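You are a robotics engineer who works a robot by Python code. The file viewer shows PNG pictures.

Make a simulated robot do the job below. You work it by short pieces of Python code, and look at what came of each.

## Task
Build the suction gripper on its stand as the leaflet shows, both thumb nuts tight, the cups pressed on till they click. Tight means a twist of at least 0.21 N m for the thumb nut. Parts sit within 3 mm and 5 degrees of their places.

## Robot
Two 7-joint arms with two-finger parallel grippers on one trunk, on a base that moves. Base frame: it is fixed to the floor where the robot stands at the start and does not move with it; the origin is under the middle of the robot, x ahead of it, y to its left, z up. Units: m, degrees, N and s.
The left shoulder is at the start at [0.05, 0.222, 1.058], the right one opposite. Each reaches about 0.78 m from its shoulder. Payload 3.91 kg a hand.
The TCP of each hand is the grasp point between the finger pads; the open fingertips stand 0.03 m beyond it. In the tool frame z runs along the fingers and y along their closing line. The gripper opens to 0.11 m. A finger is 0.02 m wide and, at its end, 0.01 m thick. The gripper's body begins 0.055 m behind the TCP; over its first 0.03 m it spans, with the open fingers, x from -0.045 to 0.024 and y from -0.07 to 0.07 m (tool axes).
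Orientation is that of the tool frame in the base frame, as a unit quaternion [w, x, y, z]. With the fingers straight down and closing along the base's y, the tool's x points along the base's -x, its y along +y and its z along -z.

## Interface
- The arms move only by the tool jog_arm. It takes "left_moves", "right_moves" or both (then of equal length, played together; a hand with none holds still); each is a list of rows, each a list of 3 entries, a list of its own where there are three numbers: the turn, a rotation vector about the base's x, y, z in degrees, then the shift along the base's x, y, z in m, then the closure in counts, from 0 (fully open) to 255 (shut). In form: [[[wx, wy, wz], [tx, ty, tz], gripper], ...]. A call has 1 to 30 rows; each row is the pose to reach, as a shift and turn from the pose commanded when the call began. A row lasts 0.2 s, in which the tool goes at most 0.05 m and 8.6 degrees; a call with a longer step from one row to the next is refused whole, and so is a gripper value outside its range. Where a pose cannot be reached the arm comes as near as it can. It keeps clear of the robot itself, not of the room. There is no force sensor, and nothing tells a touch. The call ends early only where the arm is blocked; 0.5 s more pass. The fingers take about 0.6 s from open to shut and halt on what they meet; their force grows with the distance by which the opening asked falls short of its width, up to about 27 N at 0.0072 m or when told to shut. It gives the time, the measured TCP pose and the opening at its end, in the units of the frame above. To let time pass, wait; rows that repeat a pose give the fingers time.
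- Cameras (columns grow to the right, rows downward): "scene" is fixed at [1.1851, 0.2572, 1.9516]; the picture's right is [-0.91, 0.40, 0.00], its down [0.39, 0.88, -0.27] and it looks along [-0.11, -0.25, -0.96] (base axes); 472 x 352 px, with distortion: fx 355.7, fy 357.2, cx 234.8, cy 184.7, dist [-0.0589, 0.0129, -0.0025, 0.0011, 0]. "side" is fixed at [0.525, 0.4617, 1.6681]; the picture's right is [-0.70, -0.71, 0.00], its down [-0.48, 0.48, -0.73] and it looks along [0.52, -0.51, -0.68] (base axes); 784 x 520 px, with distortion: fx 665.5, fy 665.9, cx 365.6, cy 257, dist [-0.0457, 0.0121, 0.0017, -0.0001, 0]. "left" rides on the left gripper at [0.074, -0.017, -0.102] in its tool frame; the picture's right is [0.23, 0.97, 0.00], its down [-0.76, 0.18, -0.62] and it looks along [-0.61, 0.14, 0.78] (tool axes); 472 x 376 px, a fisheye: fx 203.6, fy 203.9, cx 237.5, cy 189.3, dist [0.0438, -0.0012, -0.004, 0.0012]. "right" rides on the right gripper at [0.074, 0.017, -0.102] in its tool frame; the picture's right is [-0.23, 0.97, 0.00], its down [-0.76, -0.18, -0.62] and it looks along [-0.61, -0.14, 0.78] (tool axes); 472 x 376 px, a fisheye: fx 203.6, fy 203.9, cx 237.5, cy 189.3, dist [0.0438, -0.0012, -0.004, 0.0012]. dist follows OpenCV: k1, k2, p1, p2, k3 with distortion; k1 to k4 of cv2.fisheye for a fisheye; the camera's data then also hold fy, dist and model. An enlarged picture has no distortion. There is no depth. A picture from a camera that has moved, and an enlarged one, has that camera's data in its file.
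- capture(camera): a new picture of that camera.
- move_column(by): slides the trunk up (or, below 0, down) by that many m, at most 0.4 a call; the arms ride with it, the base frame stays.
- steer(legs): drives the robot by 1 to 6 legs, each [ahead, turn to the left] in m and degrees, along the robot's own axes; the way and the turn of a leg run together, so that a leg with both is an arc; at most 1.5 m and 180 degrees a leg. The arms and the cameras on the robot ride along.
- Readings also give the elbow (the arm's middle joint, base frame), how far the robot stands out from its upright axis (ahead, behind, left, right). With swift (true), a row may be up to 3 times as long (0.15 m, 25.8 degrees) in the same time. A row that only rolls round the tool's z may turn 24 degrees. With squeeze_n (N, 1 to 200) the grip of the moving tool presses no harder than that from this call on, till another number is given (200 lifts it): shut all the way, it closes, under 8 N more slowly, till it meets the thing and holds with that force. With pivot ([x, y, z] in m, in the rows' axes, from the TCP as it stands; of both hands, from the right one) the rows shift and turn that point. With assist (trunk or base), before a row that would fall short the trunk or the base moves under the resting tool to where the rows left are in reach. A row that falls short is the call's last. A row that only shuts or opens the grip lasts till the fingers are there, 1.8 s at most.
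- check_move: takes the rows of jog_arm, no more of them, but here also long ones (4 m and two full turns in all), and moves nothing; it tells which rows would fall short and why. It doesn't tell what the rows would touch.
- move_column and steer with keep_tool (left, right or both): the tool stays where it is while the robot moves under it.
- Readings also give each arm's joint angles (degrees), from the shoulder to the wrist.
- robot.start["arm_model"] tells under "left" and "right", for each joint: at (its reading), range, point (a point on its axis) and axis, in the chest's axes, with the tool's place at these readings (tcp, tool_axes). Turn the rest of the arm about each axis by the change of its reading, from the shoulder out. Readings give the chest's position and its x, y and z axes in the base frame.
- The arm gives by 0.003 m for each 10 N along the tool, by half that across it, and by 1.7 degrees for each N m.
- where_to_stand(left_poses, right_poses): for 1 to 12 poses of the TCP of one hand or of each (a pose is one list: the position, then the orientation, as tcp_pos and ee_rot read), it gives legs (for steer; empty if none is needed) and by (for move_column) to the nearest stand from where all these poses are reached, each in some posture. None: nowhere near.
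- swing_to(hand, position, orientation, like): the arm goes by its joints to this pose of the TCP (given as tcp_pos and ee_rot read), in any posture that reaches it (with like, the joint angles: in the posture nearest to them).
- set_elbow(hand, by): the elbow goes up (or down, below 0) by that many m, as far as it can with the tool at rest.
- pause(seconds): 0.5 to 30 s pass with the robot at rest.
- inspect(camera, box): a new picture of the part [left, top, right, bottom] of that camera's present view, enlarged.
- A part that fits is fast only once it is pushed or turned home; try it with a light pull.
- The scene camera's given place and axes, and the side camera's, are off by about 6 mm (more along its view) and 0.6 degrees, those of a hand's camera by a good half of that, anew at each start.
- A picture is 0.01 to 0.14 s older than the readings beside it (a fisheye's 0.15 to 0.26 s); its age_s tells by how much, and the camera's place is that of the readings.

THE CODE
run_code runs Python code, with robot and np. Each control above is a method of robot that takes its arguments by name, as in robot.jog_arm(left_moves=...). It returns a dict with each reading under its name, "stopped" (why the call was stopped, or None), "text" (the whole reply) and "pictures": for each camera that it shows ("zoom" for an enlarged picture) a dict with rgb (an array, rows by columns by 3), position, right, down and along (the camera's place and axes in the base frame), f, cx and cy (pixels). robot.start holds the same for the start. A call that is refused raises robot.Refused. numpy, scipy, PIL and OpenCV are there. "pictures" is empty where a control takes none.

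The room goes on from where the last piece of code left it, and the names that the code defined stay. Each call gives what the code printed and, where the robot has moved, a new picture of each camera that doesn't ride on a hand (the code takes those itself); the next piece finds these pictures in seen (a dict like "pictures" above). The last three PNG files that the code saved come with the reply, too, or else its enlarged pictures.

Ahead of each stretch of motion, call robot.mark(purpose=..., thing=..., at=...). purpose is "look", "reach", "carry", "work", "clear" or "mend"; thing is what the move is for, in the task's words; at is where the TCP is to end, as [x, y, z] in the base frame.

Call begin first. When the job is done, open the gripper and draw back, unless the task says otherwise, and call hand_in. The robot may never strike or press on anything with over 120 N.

Request:
begin()

```text
The code runs in /workdir/runs/start0.
time_s: 0.0
left_tcp_pos: [0.3654, 0.1743, 1.0954]
left_ee_rot: [0.001, -0.001, 1.0, 0.0]
left_opening: 0.1097
left_joint angles: [113.2, 42.4, -73.7, 104.2, -63.3, 115.2, -109.6]
left_elbow: [0.2613, 0.4104, 1.156]
right_tcp_pos: [0.3129, -0.1392, 1.1882]
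right_ee_rot: [0.0, -0.001, 1.0, 0.0]
right_opening: 0.1099
right_joint angles: [136.1, 35.4, -83.9, 96.0, -45.4, 115.2, -106.9]
right_elbow: [0.2243, -0.3804, 1.2436]
trunk travel left (down, up): [-0.3, 0.182]
robot x, y, heading: [-0.0013, 0.001, -0.0]
stands out: [0.41, 0.293, 0.476, 0.442]
chest position: [-0.0001, 0.001, 1.0577]
chest axes: [[1.0, 0.0, 0.0], [0.0, 1.0, 0.0], [0.0, 0.0, 1.0]]
at 0 s; pictures: scene, side
```

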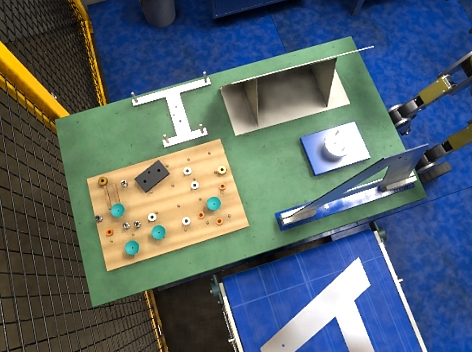

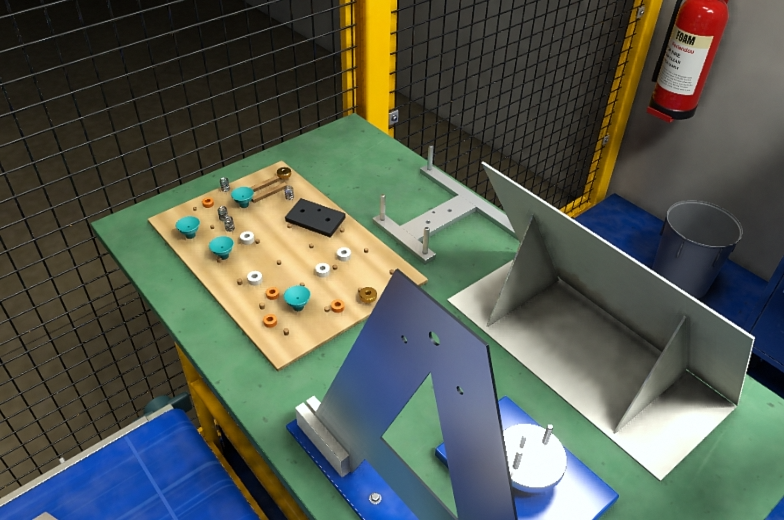

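```python
import json
from PIL import Image
s=robot.start
print(s.keys())
for k,v in s.items():
    if k not in('pictures',): print(k, v)
for k,v in s['pictures'].items():
    print(k,{a:(b if a!='rgb' else b.shape) for a,b in v.items()})
l=robot.capture(camera='left'); r=robot.capture(camera='right')
print(l['text'])
Image.fromarray(l['pictures']['left']['rgb']).resize((944,752)).save('l.png')
Image.fromarray(r['pictures']['right']['rgb']).resize((944,752)).save('r.png')
```

```text
dict_keys(['stopped', 'text', 'time_s', 'left_tcp_pos', 'left_ee_rot', 'left_opening', 'left_joint angles', 'left_elbow', 'right_tcp_pos', 'right_ee_rot', 'right_opening', 'right_joint angles', 'right_elbow', 'trunk travel left (down, up)', 'robot x, y, heading', 'stands out', 'chest position', 'chest axes', 'pictures', 'arm_model'])
stopped None
text time_s: 0.0
left_tcp_pos: [0.3654, 0.1743, 1.0954]
left_ee_rot: [0.001, -0.001, 1.0, 0.0]
left_opening: 0.1097
left_joint angles: [113.2, 42.4, -73.7, 104.2, -63.3, 115.2, -109.6]
left_elbow: [0.2613, 0.4104, 1.156]
right_tcp_pos: [0.3129, -0.1392, 1.1882]
right_ee_rot: [0.0, -0.001, 1.0, 0.0]
right_opening: 0.1099
right_joint angles: [136.1, 35.4, -83.9, 96.0, -45.4, 115.2, -106.9]
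right_elbow: [0.2243, -0.3804, 1.2436]
trunk travel left (down, up): [-0.3, 0.182]
robot x, y, heading: [-0.0013, 0.001, -0.0]
stands out: [0.41, 0.293, 0.476, 0.442]
chest position: [-0.0001, 0.001, 1.0577]
chest axes: [[1.0, 0.0, 0.0], [0.0, 1.0, 0.0], [0.0, 0.0, 1.0]]
time_s 0.0
left_tcp_pos [0.3654, 0.1743, 1.0954]
left_ee_rot [0.001, -0.001, 1.0, 0.0]
left_opening 0.1097
left_joint angles [113.2, 42.4, -73.7, 104.2, -63.3, 115.2, -109.6]
left_elbow [0.2613, 0.4104, 1.156]
right_tcp_pos [0.3129, -0.1392, 1.1882]
right_ee_rot [0.0, -0.001, 1.0, 0.0]
right_opening 0.1099
right_joint angles [136.1, 35.4, -83.9, 96.0, -45.4, 115.2, -106.9]
right_elbow [0.2243, -0.3804, 1.2436]
trunk travel left (down, up) [-0.3, 0.182]
robot x, y, heading [-0.0013, 0.001, -0.0]
stands out [0.41, 0.293, 0.476, 0.442]
chest position [-0.0001, 0.001, 1.0577]
chest axes [[1.0, 0.0, 0.0], [0.0, 1.0, 0.0], [0.0, 0.0, 1.0]]
arm_model {'left': {'at': [113.25, 42.4, -73.73, 104.17, -63.26, 115.16, -109.57], 'range': [[-66.0, 170.0], [-23.0, 147.0], [-147.0, 147.0], [2.0, 144.0], [-164.0, 164.0], [-115.0, 115.0], [-172.0, 172.0]], 'point': [[0.05, 0.1578, 0.0], [0.05, 0.2222, 0.0], [0.1106, 0.2824, 0.026], [0.2616, 0.4087, 0.097], [0.3051, 0.3398, 0.1444], [0.3645, 0.1729, 0.2278], [0.3646, 0.1728, 0.1728]], 'axis': [[0.0, -1.0, 0.0], [-0.3947, 0.0, 0.9188], [-0.6785, -0.6743, -0.2915], [0.5524, -0.2069, -0.8075], [-0.3034, 0.8524, -0.4259], [0.9419, 0.3358, 0.0012], [-0.0014, 0.0004, 1.0]], 'slides': [False, False, False, False, False, False, False], 'tcp': [0.3648, 0.1728, 0.0378], 'tool_axes': [[-1.0, -0.001, -0.0014], [-0.001, 1.0, -0.0004], [0.0014, -0.0004, -1.0]]}, 'right': {'at': [136.14, 35.43, -83.91, 95.98, -45.44, 115.16, -106.85], 'range': [[-66.0, 170.0], [-23.0, 147.0], [-147.0, 147.0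], [2.0, 144.0], [-164.0, 164.0], [-115.0, 115.0], [-172.0, 172.0]], 'point': [[0.05, -0.1578, 0.0], [0.05, -0.2222, 0.0], [0.1004, -0.274, 0.0525], [0.2245, -0.3785, 0.1846], [0.2605, -0.3085, 0.2365], [0.3119, -0.1389, 0.3198], [0.3119, -0.1389, 0.2648]], 'axis': [[0.0, -1.0, 0.0], [0.7211, 0.0, -0.6929], [0.5646, -0.5797, 0.5876], [-0.7596, -0.0865, 0.6446], [0.2622, 0.8663, 0.4252], [-0.9571, 0.2899, -0.0004], [0.0004, -0.0001, -1.0]], 'slides': [False, False, False, False, False, False, False], 'tcp': [0.312, -0.1389, 0.1298], 'tool_axes': [[-1.0, 0.0, -0.0004], [0.0, 1.0, -0.0001], [0.0004, -0.0001, -1.0]]}}
scene {'position': array([1.1851, 0.2572, 1.9516]), 'right': array([-0.9144,  0.4049,  0.    ]), 'down': array([ 0.39  ,  0.8808, -0.2683]), 'along': array([-0.1086, -0.2454, -0.9633]), 'f': 355.7, 'cx': 234.8, 'cy': 184.7, 'fy': 357.2, 'dist': array([-0.0589,  0.0129, -0.0025,  0.0011,  0.    ]), 'model': 'radial', 'age_s': 0.077, 'rgb': (352, 472, 3)}
right {'position': array([ 0.2376, -0.1215,  1.2893]), 'right': array([ 2.274e-01,  9.737e-01, -3.000e-04]), 'down': array([ 0.7621, -0.1779,  0.6226]), 'along': array([ 0.6062, -0.1417, -0.7825]), 'f': 203.6, 'cx': 237.5, 'cy': 189.3, 'fy': 203.9, 'dist': array([ 0.0438, -0.0012, -0.004 ,  0.0012]), 'model': 'fisheye', 'age_s': 0.184, 'rgb': (376, 472, 3)}
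left {'position': array([0.2906, 0.1572, 1.1968]), 'right': array([-2.276e-01,  9.737e-01, -2.000e-04]), 'down': array([0.7613, 0.1782, 0.6235]), 'along': array([ 0.6071,  0.1418, -0.7819]), 'f': 203.6, 'cx': 237.5, 'cy': 189.3, 'fy': 203.9, 'dist': array([ 0.0438, -0.0012, -0.004 ,  0.0012]), 'model': 'fisheye', 'age_s': 0.186, 'rgb': (376, 472, 3)}
side {'position': array([0.525 , 0.4617, 1.6681]), 'right': array([-0.7022, -0.7119,  0.    ]), 'down': array([-0.4841,  0.4775, -0.7332]), 'along': array([ 0.522 , -0.5149, -0.68  ]), 'f': 665.5, 'cx': 365.6, 'cy': 257.0, 'fy': 665.9, 'dist': array([-0.0457,  0.0121,  0.0017, -0.0001,  0.    ]), 'model': 'radial', 'age_s': 0.085, 'rgb': (520, 784, 3)}
taken
at 0 s; pictures: l.png, r.png
```

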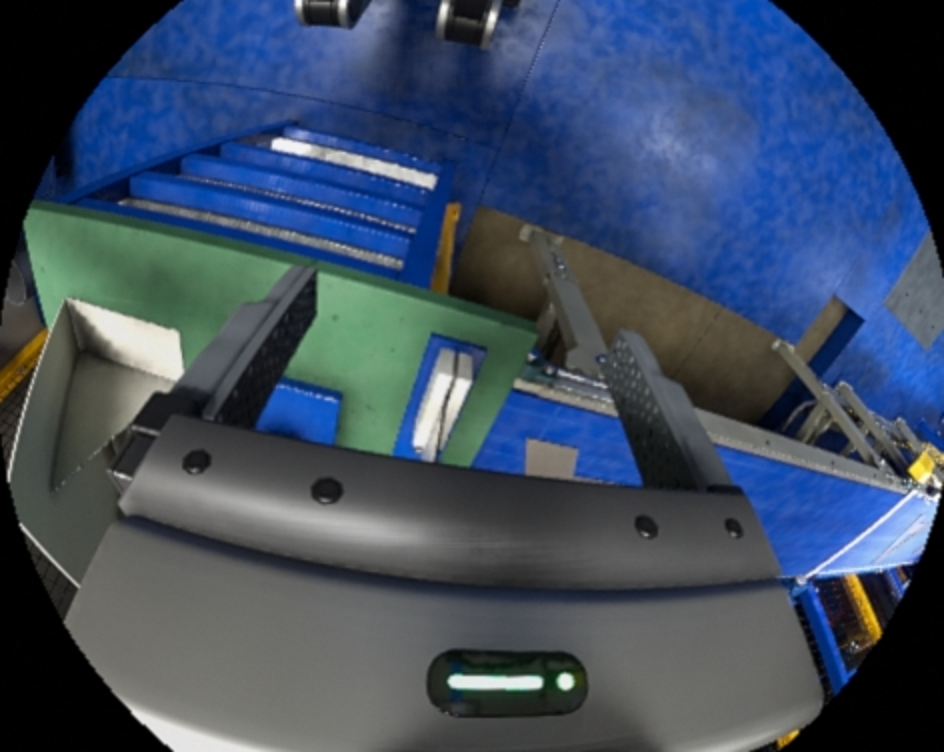

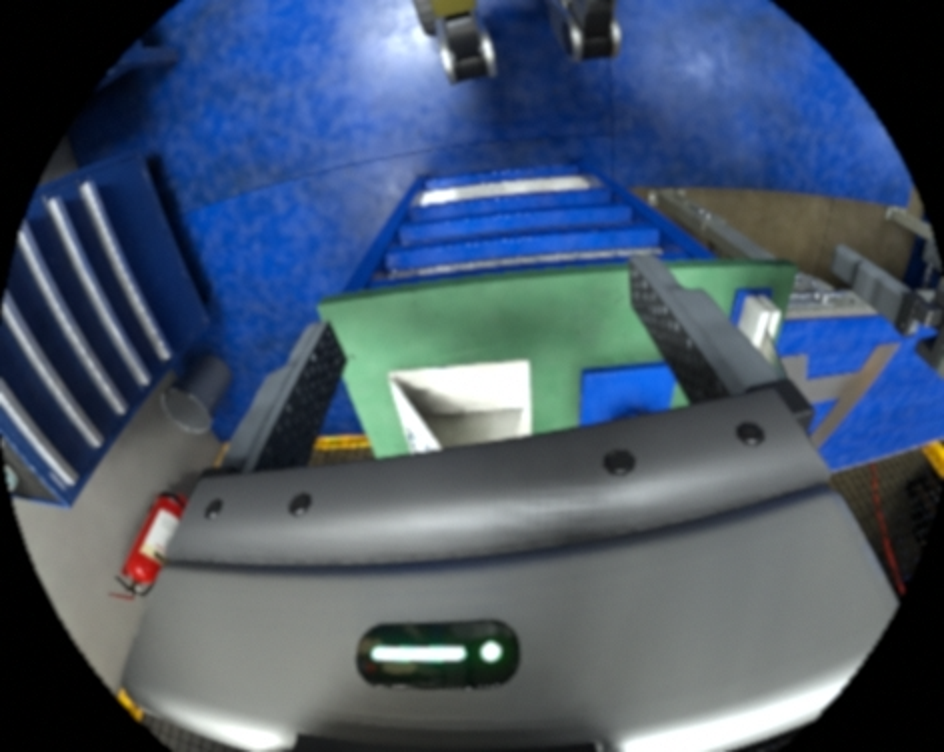

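```python
import cv2, numpy as np
from PIL import Image
from scipy.spatial.transform import Rotation as Rot
np.set_printoptions(precision=4,suppress=True,linewidth=150)
def camR(p): return np.array([p['right'],p['down'],p['along']])
def Kmat(p): return np.array([[p['f'],0,p['cx']],[0,p.get('fy',p['f']),p['cy']],[0,0,1.]])
def ray(p,uv):
    uv=np.array(uv,float).reshape(-1,1,2); K=Kmat(p); m=p.get('model')
    if m=='fisheye': n=cv2.fisheye.undistortPoints(uv,K,np.array(p['dist'],float))
    elif m=='radial': n=cv2.undistortPoints(uv,K,np.array(p['dist'],float))
    else: n=cv2.undistortPoints(uv,K,None)
    n=n.reshape(-1,2); d=np.c_[n,np.ones(len(n))]@camR(p)
    d/=np.linalg.norm(d,axis=1)[:,None]
    return d[0] if len(d)==1 else d
def proj(p,X):
    X=np.array(X,float).reshape(-1,3); c=(X-p['position'])@camR(p).T; K=Kmat(p); m=p.get('model')
    if m=='fisheye':
        r=np.hypot(c[:,0],c[:,1]); th=np.arctan2(r,c[:,2]); k=p['dist']
        td=th*(1+k[0]*th**2+k[1]*th**4+k[2]*th**6+k[3]*th**8)
        u=np.c_[K[0,0]*td*c[:,0]/np.maximum(r,1e-12)+K[0,2],K[1,1]*td*c[:,1]/np.maximum(r,1e-12)+K[1,2]]
    else:
        u,_=cv2.projectPoints(c,np.zeros(3),np.zeros(3),K,np.array(p['dist'],float) if m=='radial' else None); u=u.reshape(-1,2)
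    return u[0] if len(u)==1 else u
def onz(p,uv,z):
    d=np.atleast_2d(ray(p,uv)); t=(z-p['position'][2])/d[:,2]; X=p['position']+d*t[:,None]
    return X[0] if len(X)==1 else X
def tri(obs):
    A=np.zeros((3,3));b=np.zeros(3)
    for p,uv in obs:
        d=ray(p,uv); M=np.eye(3)-np.outer(d,d); A+=M; b+=M@p['position']
    X=np.linalg.solve(A,b)
    res=[np.linalg.norm(np.cross(X-p['position'],ray(p,uv))) for p,uv in obs]
    return X,np.array(res)
def zoom(cam,box,name=None):
    r=robot.inspect(camera=cam,box=list(map(int,box))); p=r['pictures']['zoom']
    if name: Image.fromarray(p['rgb']).save(name)
    return p
S0=robot.start['pictures']
z1=zoom('scene',[80,130,260,280],'z1.png')
print({a:(b if a!='rgb' else b.shape) for a,b in z1.items()})
z2=zoom('side',[140,140,440,370],'z2.png')
z3=zoom('scene',[120,30,430,240],'z3.png')
for a,b in [((88,178),(283,161)),((221,139),(428,282)),((249,226),(281,367)),((107,270),(149,218))]:
    print(tri([(S0['scene'],a),(S0['side'],b)]))
```

```text
{'position': array([1.1851, 0.2572, 1.9516]), 'right': array([-0.9144,  0.4049,  0.    ]), 'down': array([ 0.39  ,  0.8808, -0.2683]), 'along': array([-0.1086, -0.2454, -0.9633]), 'f': 821.9, 'cx': 388.7, 'cy': 127.0, 'age_s': 0.077, 'rgb': (351, 472, 3)}
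(array([ 1.4889, -0.2385,  0.8537]), array([0.0023, 0.0023]))
(array([ 1.0367, -0.1923,  0.8425]), array([0.0033, 0.0033]))
(array([1.0721, 0.1114, 0.8449]), array([0.0045, 0.0045]))
(array([1.5261, 0.0645, 0.8514]), array([0.0008, 0.0008]))
at 0 s; pictures: z1.png, z2.png, z3.png
```

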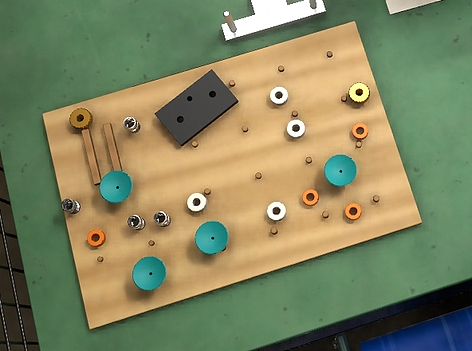

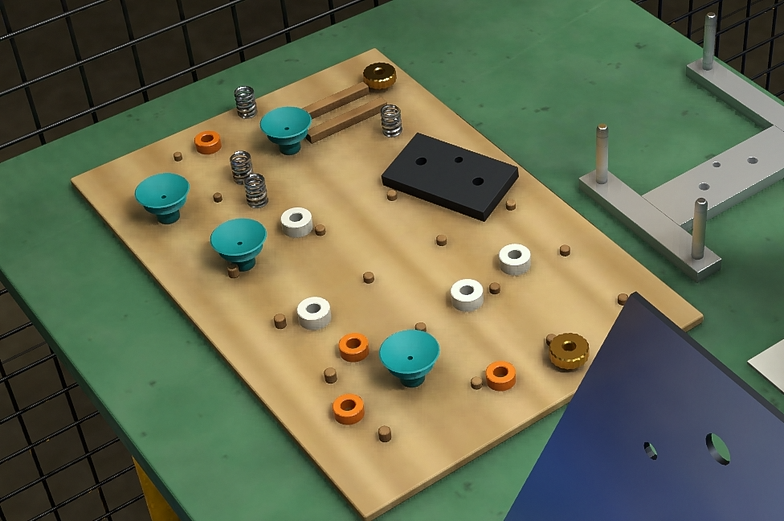

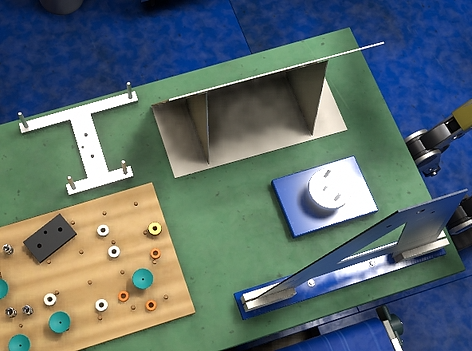

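```python
sc=S0['scene'];sd=S0['side']
for n,uv in dict(bench1=(56,120),bench2=(351,37),bench3=(426,199),bench4=(92,306),leafbase1=(220,87),leafbase2=(235,135),leafbase3=(350,104),standbase1=(300,138),standbase2=(354,121),standbase3=(370,157),standbase4=(315,175),fx1=(276,214),fx2=(281,230),fx3=(419,187)).items():
    print(n,onz(sc,uv,0.838))
print('leaf top',tri([(sc,(373,47)),(sd,(754,336))]),tri([(sc,(232,83)),(sd,(483,162))]))
print('bench corner',tri([(sc,(56,120)),(sd,(356,114))]),tri([(sc,(92,306)),(sd,(91,223))]))
z1=zoom('scene',[280,105,390,187],'z1.png')
z2=zoom('side',[420,380,630,520],'z2.png')
z3=zoom('side',[350,130,530,270],'z3.png')
```

```text
bench1 [ 1.5354 -0.4908  0.838 ]
bench2 [ 0.4341 -0.3706  0.838 ]
bench3 [0.5092 0.2709 0.838 ]
bench4 [1.6078 0.1457 0.838 ]
leafbase1 [ 0.9632 -0.3734  0.838 ]
leafbase2 [ 0.9886 -0.1851  0.838 ]
leafbase3 [ 0.5739 -0.1297  0.838 ]
standbase1 [ 0.7922 -0.0863  0.838 ]
standbase2 [ 0.5928 -0.0673  0.838 ]
standbase3 [0.6074 0.0695 0.838 ]
standbase4 [0.8056 0.0501 0.838 ]
fx1 [0.9788 0.1147 0.838 ]
fx2 [0.9864 0.1671 0.838 ]
fx3 [0.5092 0.2267 0.838 ]
leaf top (array([ 0.5639, -0.1748,  1.103 ]), array([0.008, 0.008])) (array([ 0.9802, -0.2231,  1.1079]), array([0.0045, 0.0045]))
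bench corner (array([ 1.5328, -0.4941,  0.8413]), array([0.005, 0.005])) (array([1.6074, 0.1466, 0.8397]), array([0.0008, 0.0008]))
at 0 s; pictures: z1.png, z2.png, z3.png
```

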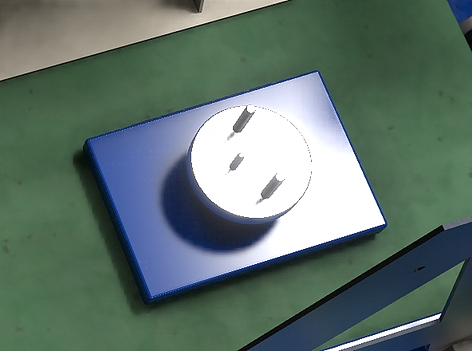

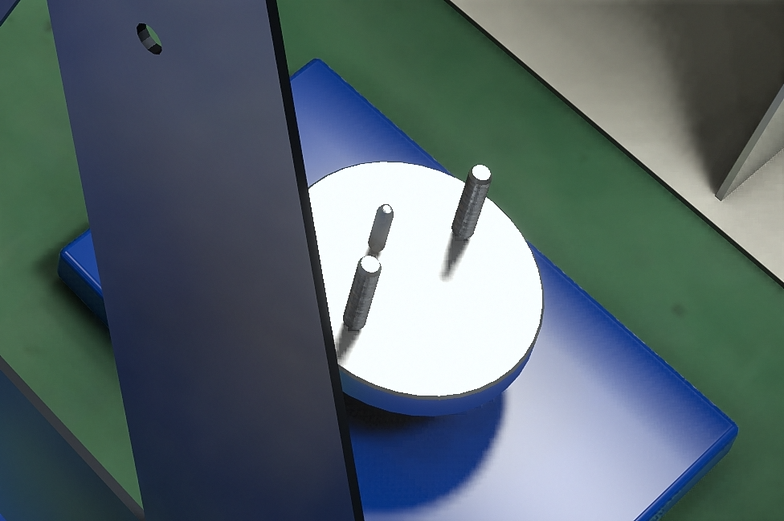

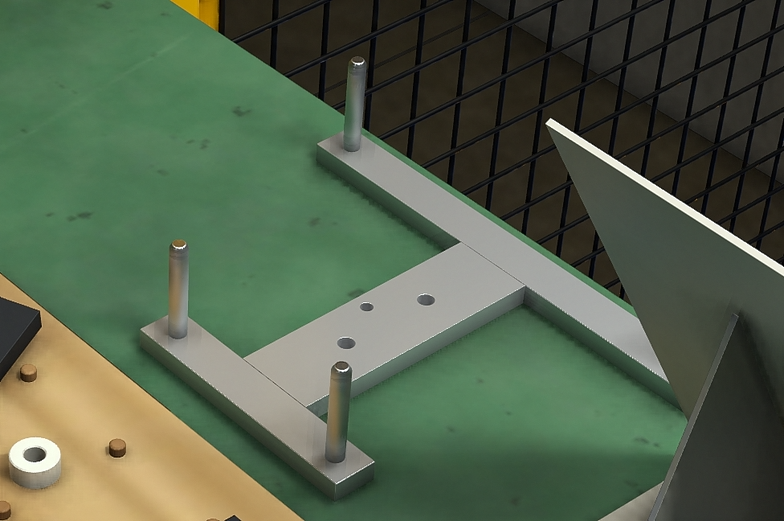

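```python
def quat(R):
    q=Rot.from_matrix(R).as_quat(); return [float(q[3]),float(q[0]),float(q[1]),float(q[2])]
def q2R(q): return Rot.from_quat([q[1],q[2],q[3],q[0]]).as_matrix()
R0=np.diag([-1.,1,-1])
def Rz(a): return Rot.from_euler('z',a,degrees=True).as_matrix()
def Rdown(yaw,tilt=0):
    # yaw: heading of the hand (camera behind it); tilt>0 : fingers lean forward
    return Rz(yaw)@Rot.from_euler('y',-tilt,degrees=True).as_matrix()@R0
for name,P in dict(stand=[0.70,-0.01,0.95],frame=[1.15,-0.33,0.86],boardnear=[1.1,-0.13,0.86],boardmid=[1.28,-0.05,0.86],boardfar=[1.45,0.02,0.87]).items():
    for yaw,tilt in [(0,0),(84,0),(84,30),(84,45)]:
        for h in ['left_poses','right_poses']:
            try:
                r=robot.where_to_stand(**{h:[P+quat(Rdown(yaw,tilt))]})
                print(name,yaw,tilt,h,r['text'].replace('\n',' | '))
            except Exception as e: print(name,yaw,tilt,h,'ERR',e)
z1=zoom('scene',[350,40,472,220],'z1.png')
z2=zoom('scene',[60,0,472,120],'z2.png')
z3=zoom('scene',[100,200,472,352],'z3.png')
```

```text
stand 0 0 left_poses legs: [[0.15, 0.0], [0.0, -30.0]] | by: 0.0
stand 0 0 right_poses legs: [[0.0, 26.6], [0.1677, 0.0], [0.0, -11.6]] | by: 0.0
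stand 84 0 left_poses legs: [[0.15, 0.0], [0.0, -30.0]] | by: 0.0
stand 84 0 right_poses legs: [[0.0, 26.6], [0.1677, 0.0], [0.0, -11.6]] | by: 0.0
stand 84 30 left_poses legs: [[0.15, 0.0], [0.0, -30.0]] | by: 0.0
stand 84 30 right_poses legs: [[0.15, 0.0], [0.0, 15.0]] | by: 0.0
stand 84 45 left_poses legs: [[0.0, -71.6], [0.2372, 0.0], [0.0, 41.6]] | by: 0.0
stand 84 45 right_poses legs: [[0.15, 0.0], [0.0, 15.0]] | by: 0.0
frame 0 0 left_poses legs: [[0.0, -48.0], [1.009, 0.0], [0.0, 48.0]] | by: 0.0
frame 0 0 right_poses legs: [[0.0, -48.0], [1.009, 0.0], [0.0, 138.0]] | by: 0.0
frame 84 0 left_poses legs: [[0.0, -48.0], [1.009, 0.0], [0.0, 48.0]] | by: 0.0
frame 84 0 right_poses legs: [[0.0, -48.0], [1.009, 0.0], [0.0, 138.0]] | by: 0.0
frame 84 30 left_poses legs: [[0.0, -48.0], [1.009, 0.0], [0.0, 48.0]] | by: 0.0
frame 84 30 right_poses legs: [[0.0, -48.0], [1.009, 0.0], [0.0, 108.0]] | by: 0.0
frame 84 45 left_poses legs: [[0.0, -48.0], [1.009, 0.0], [0.0, 48.0]] | by: 0.0
frame 84 45 right_poses legs: [[0.0, -39.8], [1.1715, 0.0], [0.0, 69.8]] | by: 0.0
boardnear 0 0 left_poses legs: [[0.0, -42.3], [1.115, 0.0], [0.0, 42.3]] | by: 0.0
boardnear 0 0 right_poses legs: None | by: None
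boardnear 84 0 left_poses legs: [[0.0, -42.3], [1.115, 0.0], [0.0, 42.3]] | by: 0.0
boardnear 84 0 right_poses legs: None | by: None
boardnear 84 30 left_poses legs: [[0.0, -45.0], [1.0607, 0.0], [0.0, 45.0]] | by: 0.0
boardnear 84 30 right_poses legs: [[0.0, -42.3], [1.115, 0.0], [0.0, 132.3]] | by: 0.0
boardnear 84 45 left_poses legs: [[0.0, -48.0], [1.009, 0.0], [0.0, 48.0]] | by: 0.0
boardnear 84 45 right_poses legs: [[0.0, -45.0], [1.0607, 0.0], [0.0, 135.0]] | by: 0.0
boardmid 0 0 left_poses legs: [[0.0, -32.0], [1.4151, 0.0], [0.0, 32.0]] | by: 0.0
boardmid 0 0 right_poses legs: None | by: None
boardmid 84 0 left_poses legs: [[0.0, -32.0], [1.4151, 0.0], [0.0, 32.0]] | by: 0.0
boardmid 84 0 right_poses legs: None | by: None
boardmid 84 30 left_poses legs: [[0.0, -37.6], [1.2301, 0.0], [0.0, 37.6]] | by: 0.0
boardmid 84 30 right_poses legs: [[0.0, -35.5], [1.2903, 0.0], [0.0, 125.5]] | by: 0.0
boardmid 84 45 left_poses legs: [[0.0, -39.8], [1.1715, 0.0], [0.0, 39.8]] | by: 0.0
boardmid 84 45 right_poses legs: [[0.0, -37.6], [1.2301, 0.0], [0.0, 127.6]] | by: 0.0
boardfar 0 0 left_poses legs: None | by: None
boardfar 0 0 right_poses legs: None | by: None
boardfar 84 0 left_poses legs: None | by: None
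boardfar 84 0 right_poses legs: None | by: None
boardfar 84 30 left_poses legs: [[0.0, -32.0], [1.4151, 0.0], [0.0, 32.0]] | by: 0.0
boardfar 84 30 right_poses legs: None | by: None
boardfar 84 45 left_poses legs: [[0.0, -32.0], [1.4151, 0.0], [0.0, 32.0]] | by: 0.0
boardfar 84 45 right_poses legs: None | by: None
at 0 s; pictures: scene, side, z1.png, z2.png, z3.png
```

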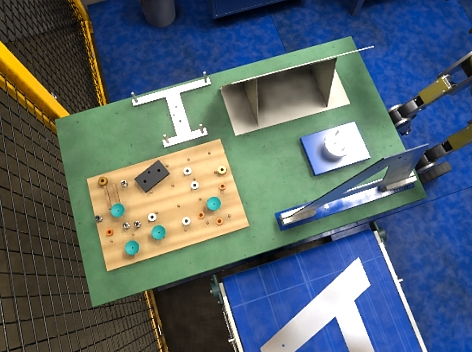

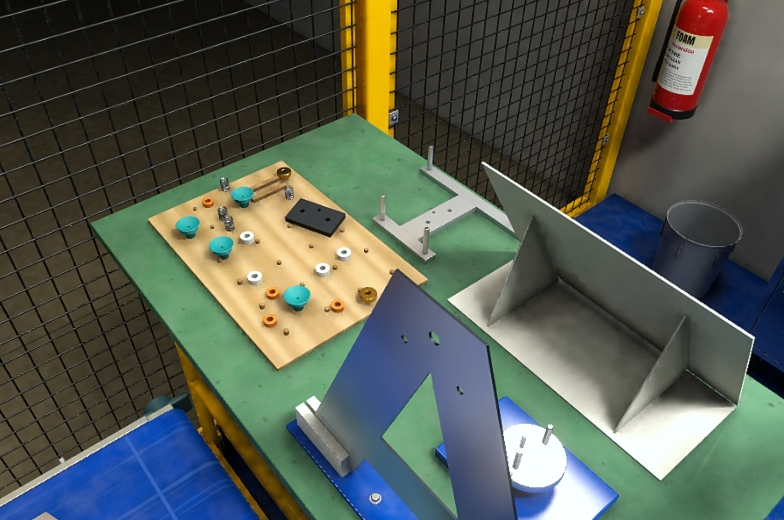

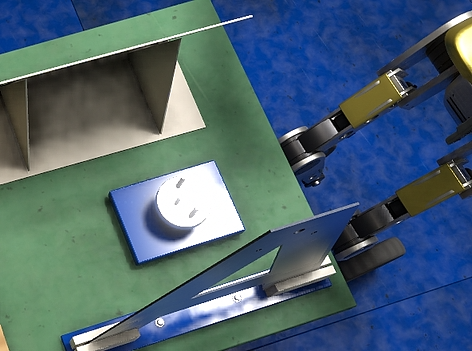

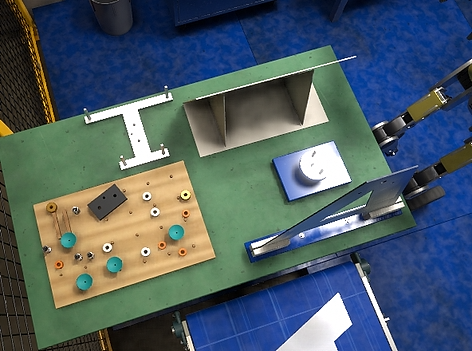

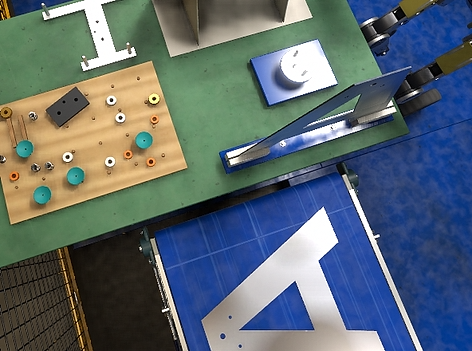

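```python
O=np.array([0.434,-0.371,0]); ang=np.degrees(np.arctan2(-0.4908+0.3706,1.5354-0.4341)); print(ang)
RB=Rz(ang)
def toB(X): return (np.array(X)-O)@RB
def frB(X): return np.array(X)@RB.T+O
for n,uv,z in [('bin',(158,24),0.0),('cab1',(214,19),0.08),('cab2',(300,0),0.08),('legs',(352,10),0),('fence',(105,100),0),('fence2',(88,5),0),('fence3',(160,340),0)]:
    X=onz(sc,uv,z); print(n,X,toB(X))
for n,uv,z in [('bin top',(703,224),0.3),('binbot',(682,290),0.0),('wall',(613,195),0),('wall2',(770,275),0),('cab',(756,330),0.08),('cabtop',(784,270),0.3)]:
    X=onz(sd,uv,z); print(n,X,toB(X))
R_=r['pictures'] if False else None
rr=robot.capture(camera='right')['pictures']['right']; ll=robot.capture(camera='left')['pictures']['left']
for n,uv,z in [('cab floor corner',(103,160),0.05),('cab floor corner2',(72,78),0.05),('bin',(105,185),0.0)]:
    X=onz(rr,uv,z); print(n,X,toB(X))
print('wheelL',onz(z1,(398,265),0.1),onz(z1,(345,280),0.1))
a=zoom('right',[150,0,370,110],'z1.png')
b=zoom('right',[0,20,190,310],'z2.png')
c=zoom('scene',[380,40,472,190],'z3.png')
```

```text
-6.228820391195112
bin [ 0.986  -1.4472  0.    ] [ 0.6655 -1.01    0.    ]
cab1 [ 0.6558 -1.266   0.08  ] [ 0.3176 -0.8656  0.08  ]
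cab2 [ 0.0877 -1.1791  0.08  ] [-0.2566 -0.8409  0.08  ]
legs [-0.2443 -1.0288  0.    ] [-0.6029 -0.7275  0.    ]
fence [ 1.4793 -1.057   0.    ] [ 1.1136 -0.5685  0.    ]
fence2 [ 1.3684 -1.7957 -0.    ] [ 1.0834 -1.3149 -0.    ]
fence3 [1.6535 0.3613 0.    ] [1.1328 0.8603 0.    ]
bin top [ 0.9215 -1.4625  0.3   ] [ 0.603  -1.0322  0.3   ]
binbot [ 0.8993 -1.478   0.    ] [ 0.5827 -1.05    0.    ]
wall [ 1.3566 -1.7939  0.    ] [ 1.0715 -1.3144  0.    ]
wall2 [ 0.705  -1.7833  0.    ] [ 0.4226 -1.3746  0.    ]
cab [ 0.6299 -1.387   0.08  ] [ 0.3049 -0.9887  0.08  ]
cabtop [ 0.6506 -1.4326  0.3   ] [ 0.3305 -1.0318  0.3   ]
cab floor corner [ 0.6655 -1.3193  0.05  ] [ 0.333  -0.9176  0.05  ]
cab floor corner2 [-0.0009 -1.224   0.05  ] [-0.3398 -0.8951  0.05  ]
bin [ 0.9146 -1.5153  0.    ] [ 0.6019 -1.0854  0.    ]
wheelL [-0.1232  0.2195  0.1   ] [0.0391 0.1964 0.1   ]
at 0 s; pictures: z1.png, z2.png, z3.png
```

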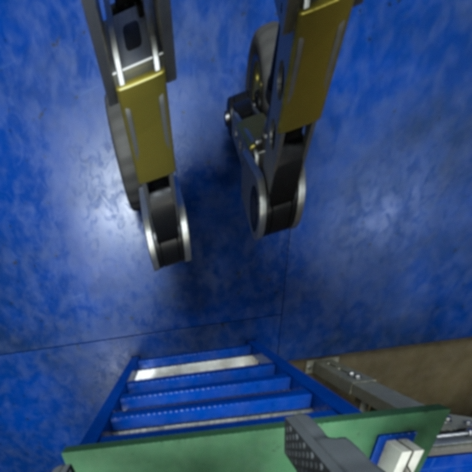

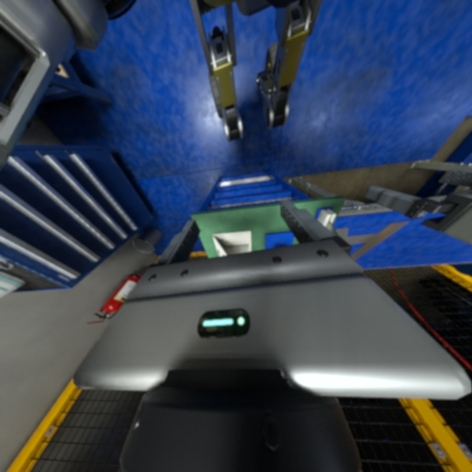

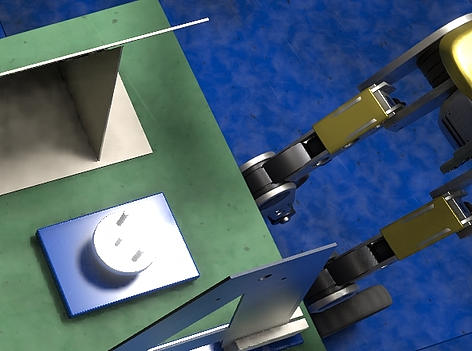

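```python
A1=zoom('side',[170,160,320,260],'z1.png')
A2=zoom('side',[230,235,390,342],'z2.png')
A3=zoom('side',[250,160,380,246],'z3.png')
print(A1['f'],A2['f'],A3['f'])
```

```text
3444.4 3232.2 4003.8
at 0 s; pictures: z1.png, z2.png, z3.png
```

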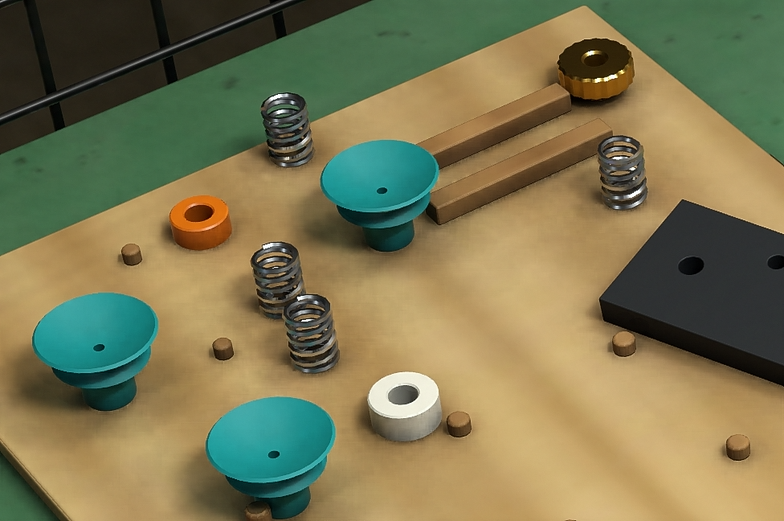

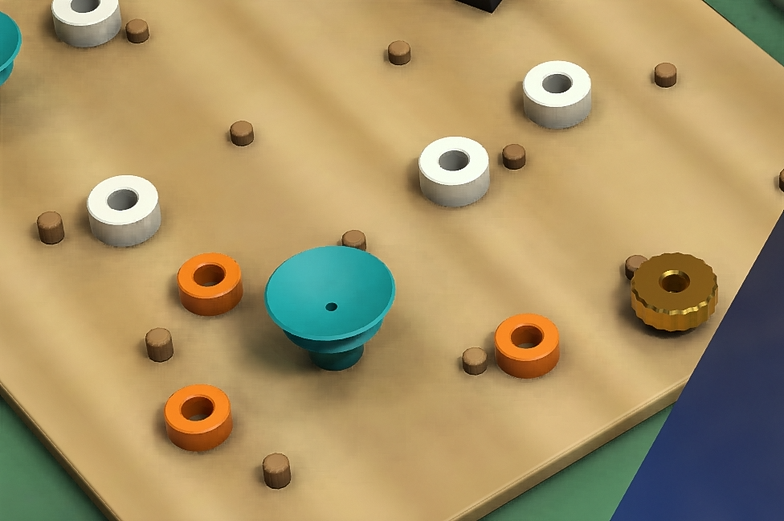

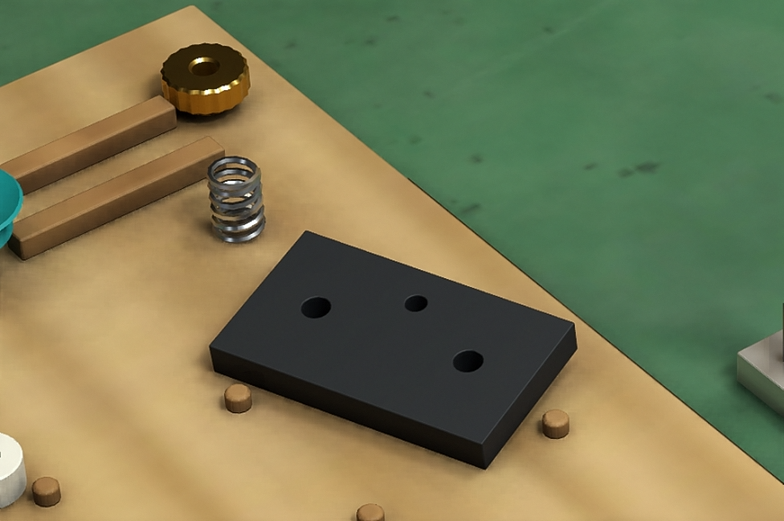

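```python
def save(p,name,s=2):
    im=Image.fromarray(p['rgb'] if isinstance(p,dict) else p); im.resize((int(im.width*s),int(im.height*s)),Image.BICUBIC).save(name)
B1=zoom('scene',[85,155,180,265]);save(B1,'z1.png')
B2=zoom('scene',[165,155,250,240]);save(B2,'z2.png')
B3=zoom('scene',[120,62,230,155]);save(B3,'z3.png')
```

```text
at 0 s; pictures: z1.png, z2.png, z3.png
```

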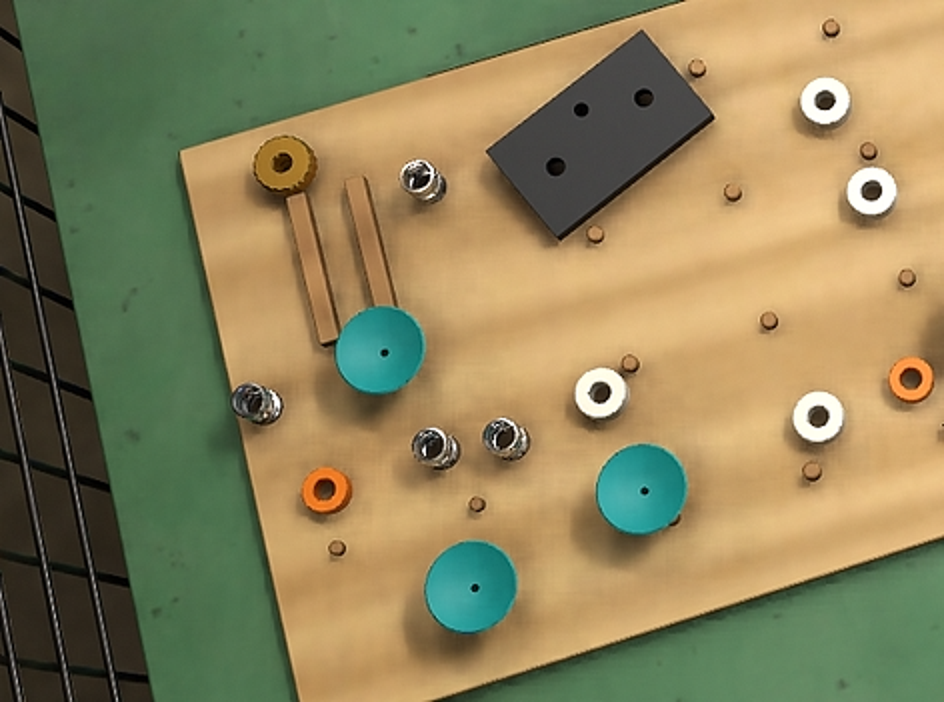

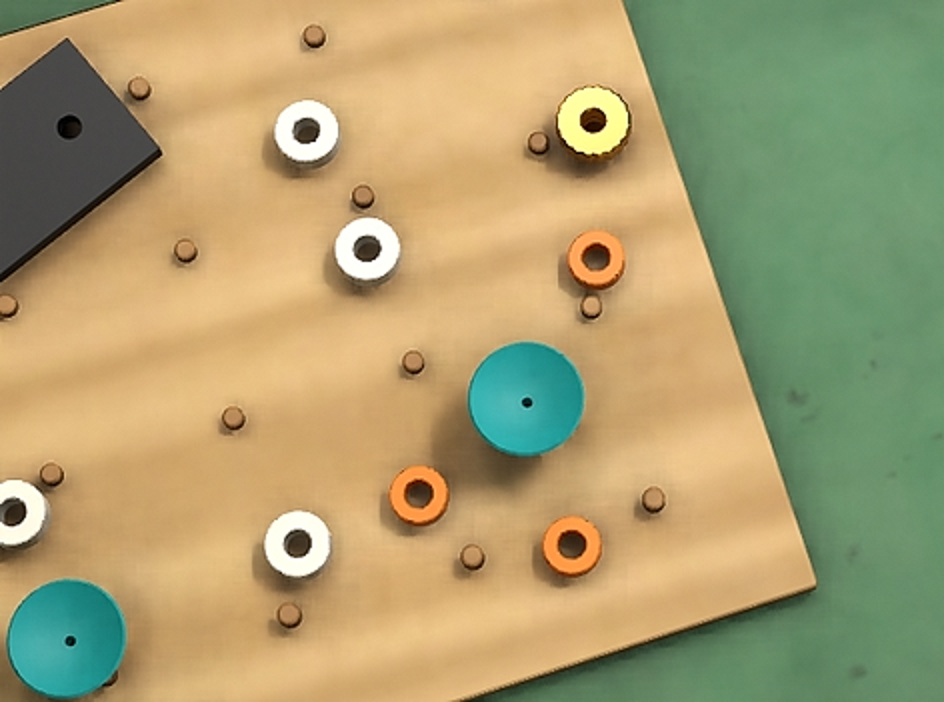

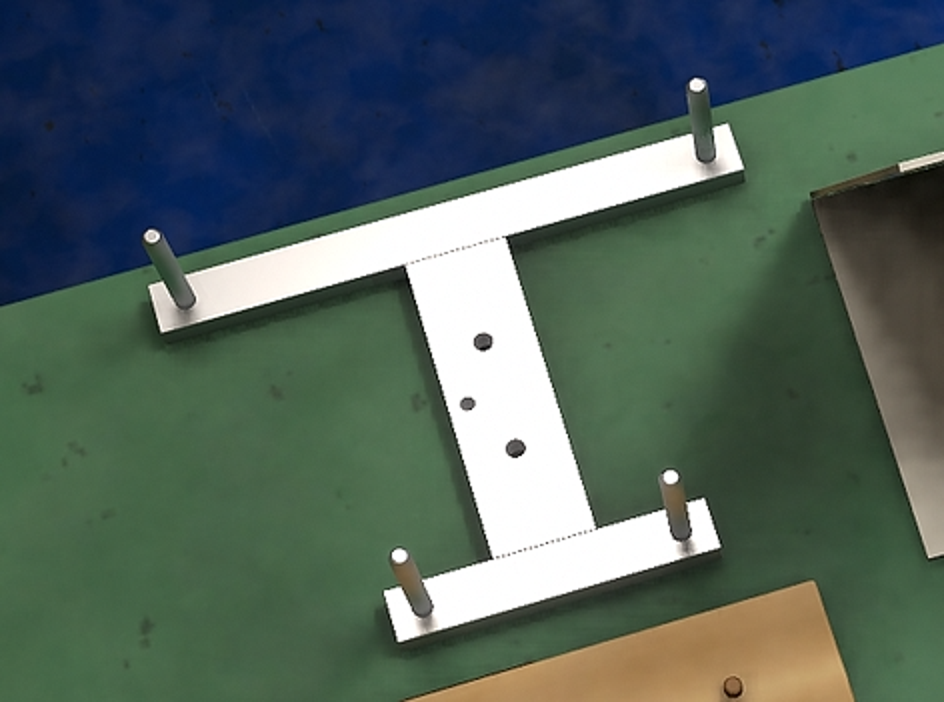

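```python
def h(uv,s=2): return ((uv[0]+0.5)/s-0.5,(uv[1]+0.5)/s-0.5)
A4=zoom('side',[350,130,530,270]); A5=zoom('side',[420,380,630,520]); B4=zoom('scene',[280,105,390,187])
T={
'nutA':[(B1,h((283,162))),(A1,(595,59))],
'sprA':[(B1,h((419,178))),(A1,(620,147))],
'sprB':[(B1,h((250,400))),(A1,(284,103))],
'sprC':[(B1,h((431,446))),(A1,(274,253))],
'sprD':[(B1,h((502,436))),(A1,(307,306))],
'cupA':[(B1,h((380,349))),(A1,(379.5,176))],
'cupB':[(B1,h((471,586))),(A1,(95.5,333))],
'cupC':[(B1,h((642,489))),(A1,(270,440))],
'cupD':[(B2,h((526,398))),(A2,(330,293))],
'orgA':[(B1,h((326,489))),(A1,(199,213))],
'orgB':[(B2,h((419,493))),(A2,(209,275))],
'orgC':[(B2,h((572,544))),(A2,(197,408))],
'orgD':[(B2,h((596,257))),(A2,(527,337))],
'whtA':[(B1,h((600,392))),(A1,(404,395))],
'whtB':[(B2,h((297,543))),(A2,(123,200))],
'whtC':[(B2,h((367,249))),(A2,(454,160))],
'whtD':[(B2,h((306,131))),(A2,(557,84))],
'nutB':[(B2,h((593,120))),(A2,(675,281))],
'blkH1':[(B1,h((555,166))),(A3,(316,307))],
'blkH2':[(B1,h((644,97))),(A3,(468,361))],
'blkHd':[(B1,h((581,109))),(A3,(416,303))],
'blkC1':[(B1,h((486,152))),(A3,(307,231))],
'blkC2':[(B1,h((642,30))),(A3,(574,323))],
'blkC3':[(B1,h((714,116))),(A3,(483,445))],
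'blkC4':[(B1,h((559,237))),(A3,(210,347))],
'frH1':[(B3,h((483,341))),(A4,(425,299))],
'frH2':[(B3,h((515,448))),(A4,(346,343))],
'frHd':[(B3,h((467,403))),(A4,(366,306))],
'frP1':[(B3,h((152,236))),(A4,(357,61))],
'frP3':[(B3,h((399,554))),(A4,(178,244))],
'frP4':[(B3,h((670,477))),(A4,(341,367))],
'frP3b':[(B3,h((423,610))),(A4,(179,333))],
'stud1':[(B4,(250,109)),(A5,(481,172))],
'stud2':[(B4,(279,178)),(A5,(370,264))],
'dowel':[(B4,(240,155)),(A5,(386,209))],
'stud1b':[(B4,(238,129)),(A5,(462,233))],
'stud2b':[(B4,(267,195)),(A5,(354,324))],
}
P0={}
for k,o in T.items():
    X,res=tri(o); P0[k]=X; print(k,X,toB(X),res[0].round(4))
print('frP2',toB(onz(B3,h((697,85)),P0['frP1'][2])))
```

```text
nutA [ 1.4444 -0.2057  0.8667] [0.9865 0.274  0.8667] 0.0024
sprA [ 1.3825 -0.167   0.8763] [0.9207 0.3057 0.8763] 0.0032
sprB [ 1.494  -0.0929  0.8774] [1.0236 0.3915 0.8774] 0.0023
sprC [ 1.4214 -0.0362  0.8767] [0.9453 0.4399 0.8767] 0.0022
sprD [ 1.3886 -0.0271  0.8761] [0.9117 0.4455 0.8761] 0.0022
cupA [ 1.4279 -0.09    0.8799] [0.9576 0.3872 0.8799] 0.0018
cupB [1.4259 0.0362 0.879 ] [0.9419 0.5124 0.879 ] 0.0011
cupC [1.3358 0.0255 0.8784] [0.8535 0.492  0.8784] 0.0014
cupD [1.1466 0.0095 0.8761] [0.6671 0.4556 0.8761] 0.002
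orgA [ 1.4786 -0.0406  0.8614] [1.0026 0.4418 0.8614] 0.0016
orgB [1.1974 0.023  0.8575] [0.7162 0.4745 0.8575] 0.0017
orgC [1.1522 0.0643 0.8567] [0.6668 0.5107 0.8567] 0.0016
orgD [ 1.099 -0.036  0.856] [0.6247 0.4052 0.856 ] 0.0025
whtA [ 1.3402 -0.0319  0.8608] [0.864  0.4354 0.8608] 0.0019
whtB [1.2466 0.0225 0.8594] [0.7652 0.4793 0.8594] 0.0017
whtC [ 1.1789 -0.074   0.8598] [0.7083 0.3761 0.8598] 0.0028
whtD [ 1.1825 -0.1282  0.8597] [0.7178 0.3225 0.8597] 0.0029
nutB [ 1.0783 -0.0863  0.8619] [0.6096 0.3529 0.8619] 0.003
blkH1 [ 1.32   -0.1489  0.8652] [0.8567 0.317  0.8652] 0.0025
blkH2 [ 1.2661 -0.1651  0.8652] [0.8048 0.295  0.8652] 0.0026
blkHd [ 1.2974 -0.1713  0.867 ] [0.8366 0.2922 0.867 ] 0.0026
blkC1 [ 1.3486 -0.1692  0.8685] [0.8873 0.2999 0.8685] 0.003
blkC2 [ 1.2539 -0.1987  0.868 ] [0.7963 0.2603 0.868 ] 0.0032
blkC3 [ 1.237  -0.1437  0.8607] [0.7736 0.3131 0.8607] 0.0035
blkC4 [ 1.3313 -0.1142  0.8622] [0.8641 0.3526 0.8622] 0.0024
frH1 [ 1.1322 -0.3611  0.8528] [0.693  0.0856 0.8528] 0.0041
frH2 [ 1.1385 -0.3059  0.8515] [0.6933 0.1411 0.8515] 0.0039
frHd [ 1.1503 -0.335   0.8526] [0.7082 0.1136 0.8526] 0.0039
frP1 [ 1.2491 -0.4343  0.9119] [0.8172 0.0255 0.9119] 0.0041
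frP3 [ 1.2043 -0.2489  0.911 ] [0.7525 0.2049 0.911 ] 0.003
frP4 [ 1.0853 -0.237   0.9088] [0.6329 0.2039 0.9088] 0.0036
frP3b [ 1.2047 -0.2496  0.8517] [0.7529 0.2043 0.8517] 0.0045
stud1 [ 0.6987 -0.0363  0.9304] [0.2268 0.3615 0.9304] 0.0044
stud2 [0.705  0.0201 0.9291] [0.2269 0.4181 0.9291] 0.0043
dowel [ 0.7168 -0.0102  0.916 ] [0.242  0.3893 0.916 ] 0.0038
stud1b [ 0.6977 -0.0356  0.8933] [0.2257 0.362  0.8933] 0.0041
stud2b [0.7035 0.0209 0.8931] [0.2254 0.4188 0.8931] 0.0036
frP2 [0.57   0.0302 0.9119]
at 0 s; pictures: 065_zoom.png, 066_zoom.png, 067_zoom.png
```

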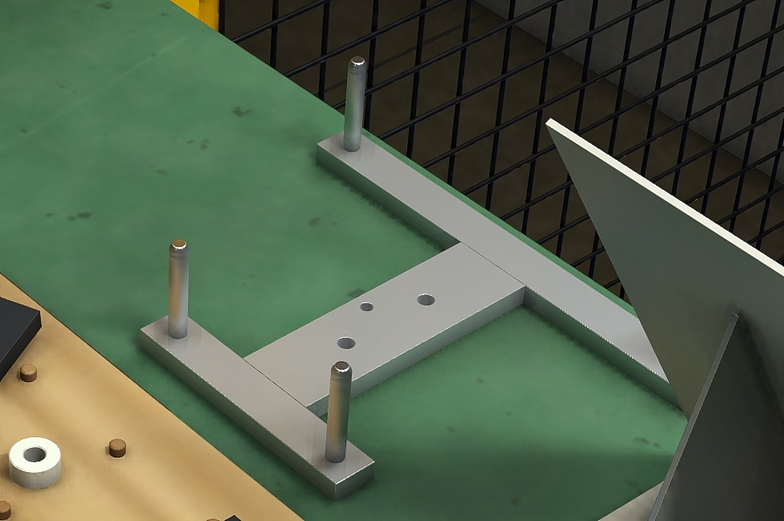

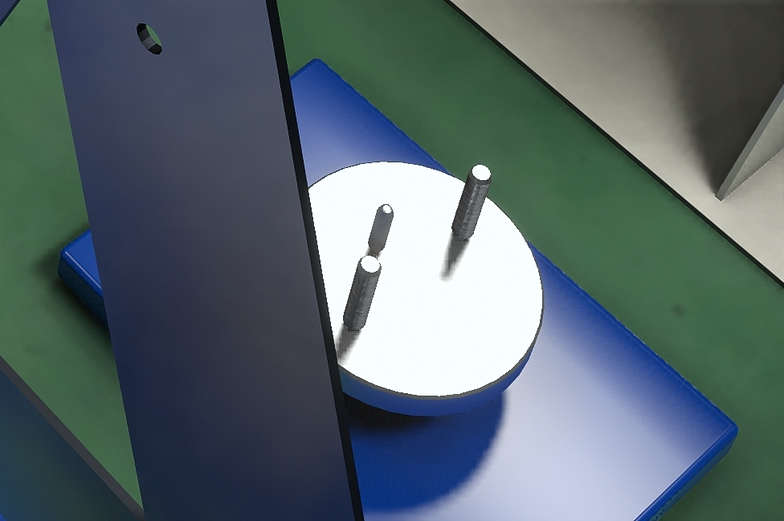

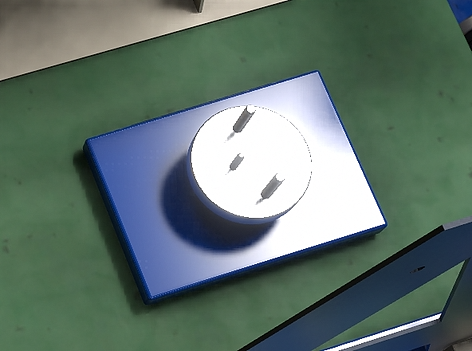

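```python
B5=zoom('scene',[360,125,440,205]);save(B5,'z1.png')
print('A top1',toB(tri([(sc,(387,157)),(sd,(398,270))])[0]),tri([(sc,(387,157)),(sd,(398,270))])[1])
print('A top2',toB(tri([(sc,(429,145)),(sd,(488,346))])[0]),tri([(sc,(429,145)),(sd,(488,346))])[1])
print('A foot',toB(tri([(sc,(280,222)),(sd,(312,412))])[0]))
leaf=frB([[0.108,0.207,1.105],[0.527,0.207,1.105],[0.527,0.06,0.845],[0.108,0.06,0.845]])
for u in [-0.05,0.0,0.05,0.1]:
    p=dict(ll); 
    p['position']=frB([u,-0.29,0.17])+RB@ll['position']
    for k in('right','down','along'): p[k]=RB@ll[k]
    print(u,proj(p,leaf).round(0).tolist())
def sim_legs(pose,legs):
    x,y,t=pose; out=[]
    for d,a in legs:
        n=40
        for i in range(n):
            t+=a/n/2; x+=d/n*np.cos(np.radians(t)); y+=d/n*np.sin(np.radians(t)); t+=a/n/2
            out.append((x,y,t))
    return np.array(out)
st=toB([-0.0013,0.001,0]); print(st)
legs=[[0,-72+ang],[0.43,0],[0.30*np.radians(72),72],[0.10,0]]
pth=sim_legs((st[0],st[1],-ang),legs); print(legs,pth[39::40])
d=np.hypot(np.maximum(-pth[:,0],0),np.maximum(-pth[:,1],0)); print(d.min())
```

```text
A top1 [0.3054 0.5626 1.2714] [0.0019 0.0019]
A top2 [0.2026 0.5613 1.2645] [0.0048 0.0048]
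A foot [0.4844 0.563  0.8476]
-0.05 [[457.0, 65.0], [351.0, 238.0], [278.0, 165.0], [330.0, 23.0]]
0.0 [[465.0, 41.0], [363.0, 224.0], [283.0, 151.0], [335.0, 6.0]]
0.05 [[472.0, 18.0], [376.0, 208.0], [289.0, 136.0], [341.0, -12.0]]
0.1 [[477.0, -4.0], [389.0, 190.0], [296.0, 120.0], [346.0, -28.0]]
[-0.4731  0.3226  0.    ]
[[0, np.float64(-78.22882039119511)], [0.43, 0], [np.float64(0.37699111843077515), 72], [0.1, 0]] [[ -0.4731   0.3226 -72.    ]
 [ -0.3402  -0.0864 -72.    ]
 [ -0.0549  -0.2937  -0.    ]
 [  0.0451  -0.2937  -0.    ]]
0.2936836190663745
at 0 s; pictures: z1.png
```

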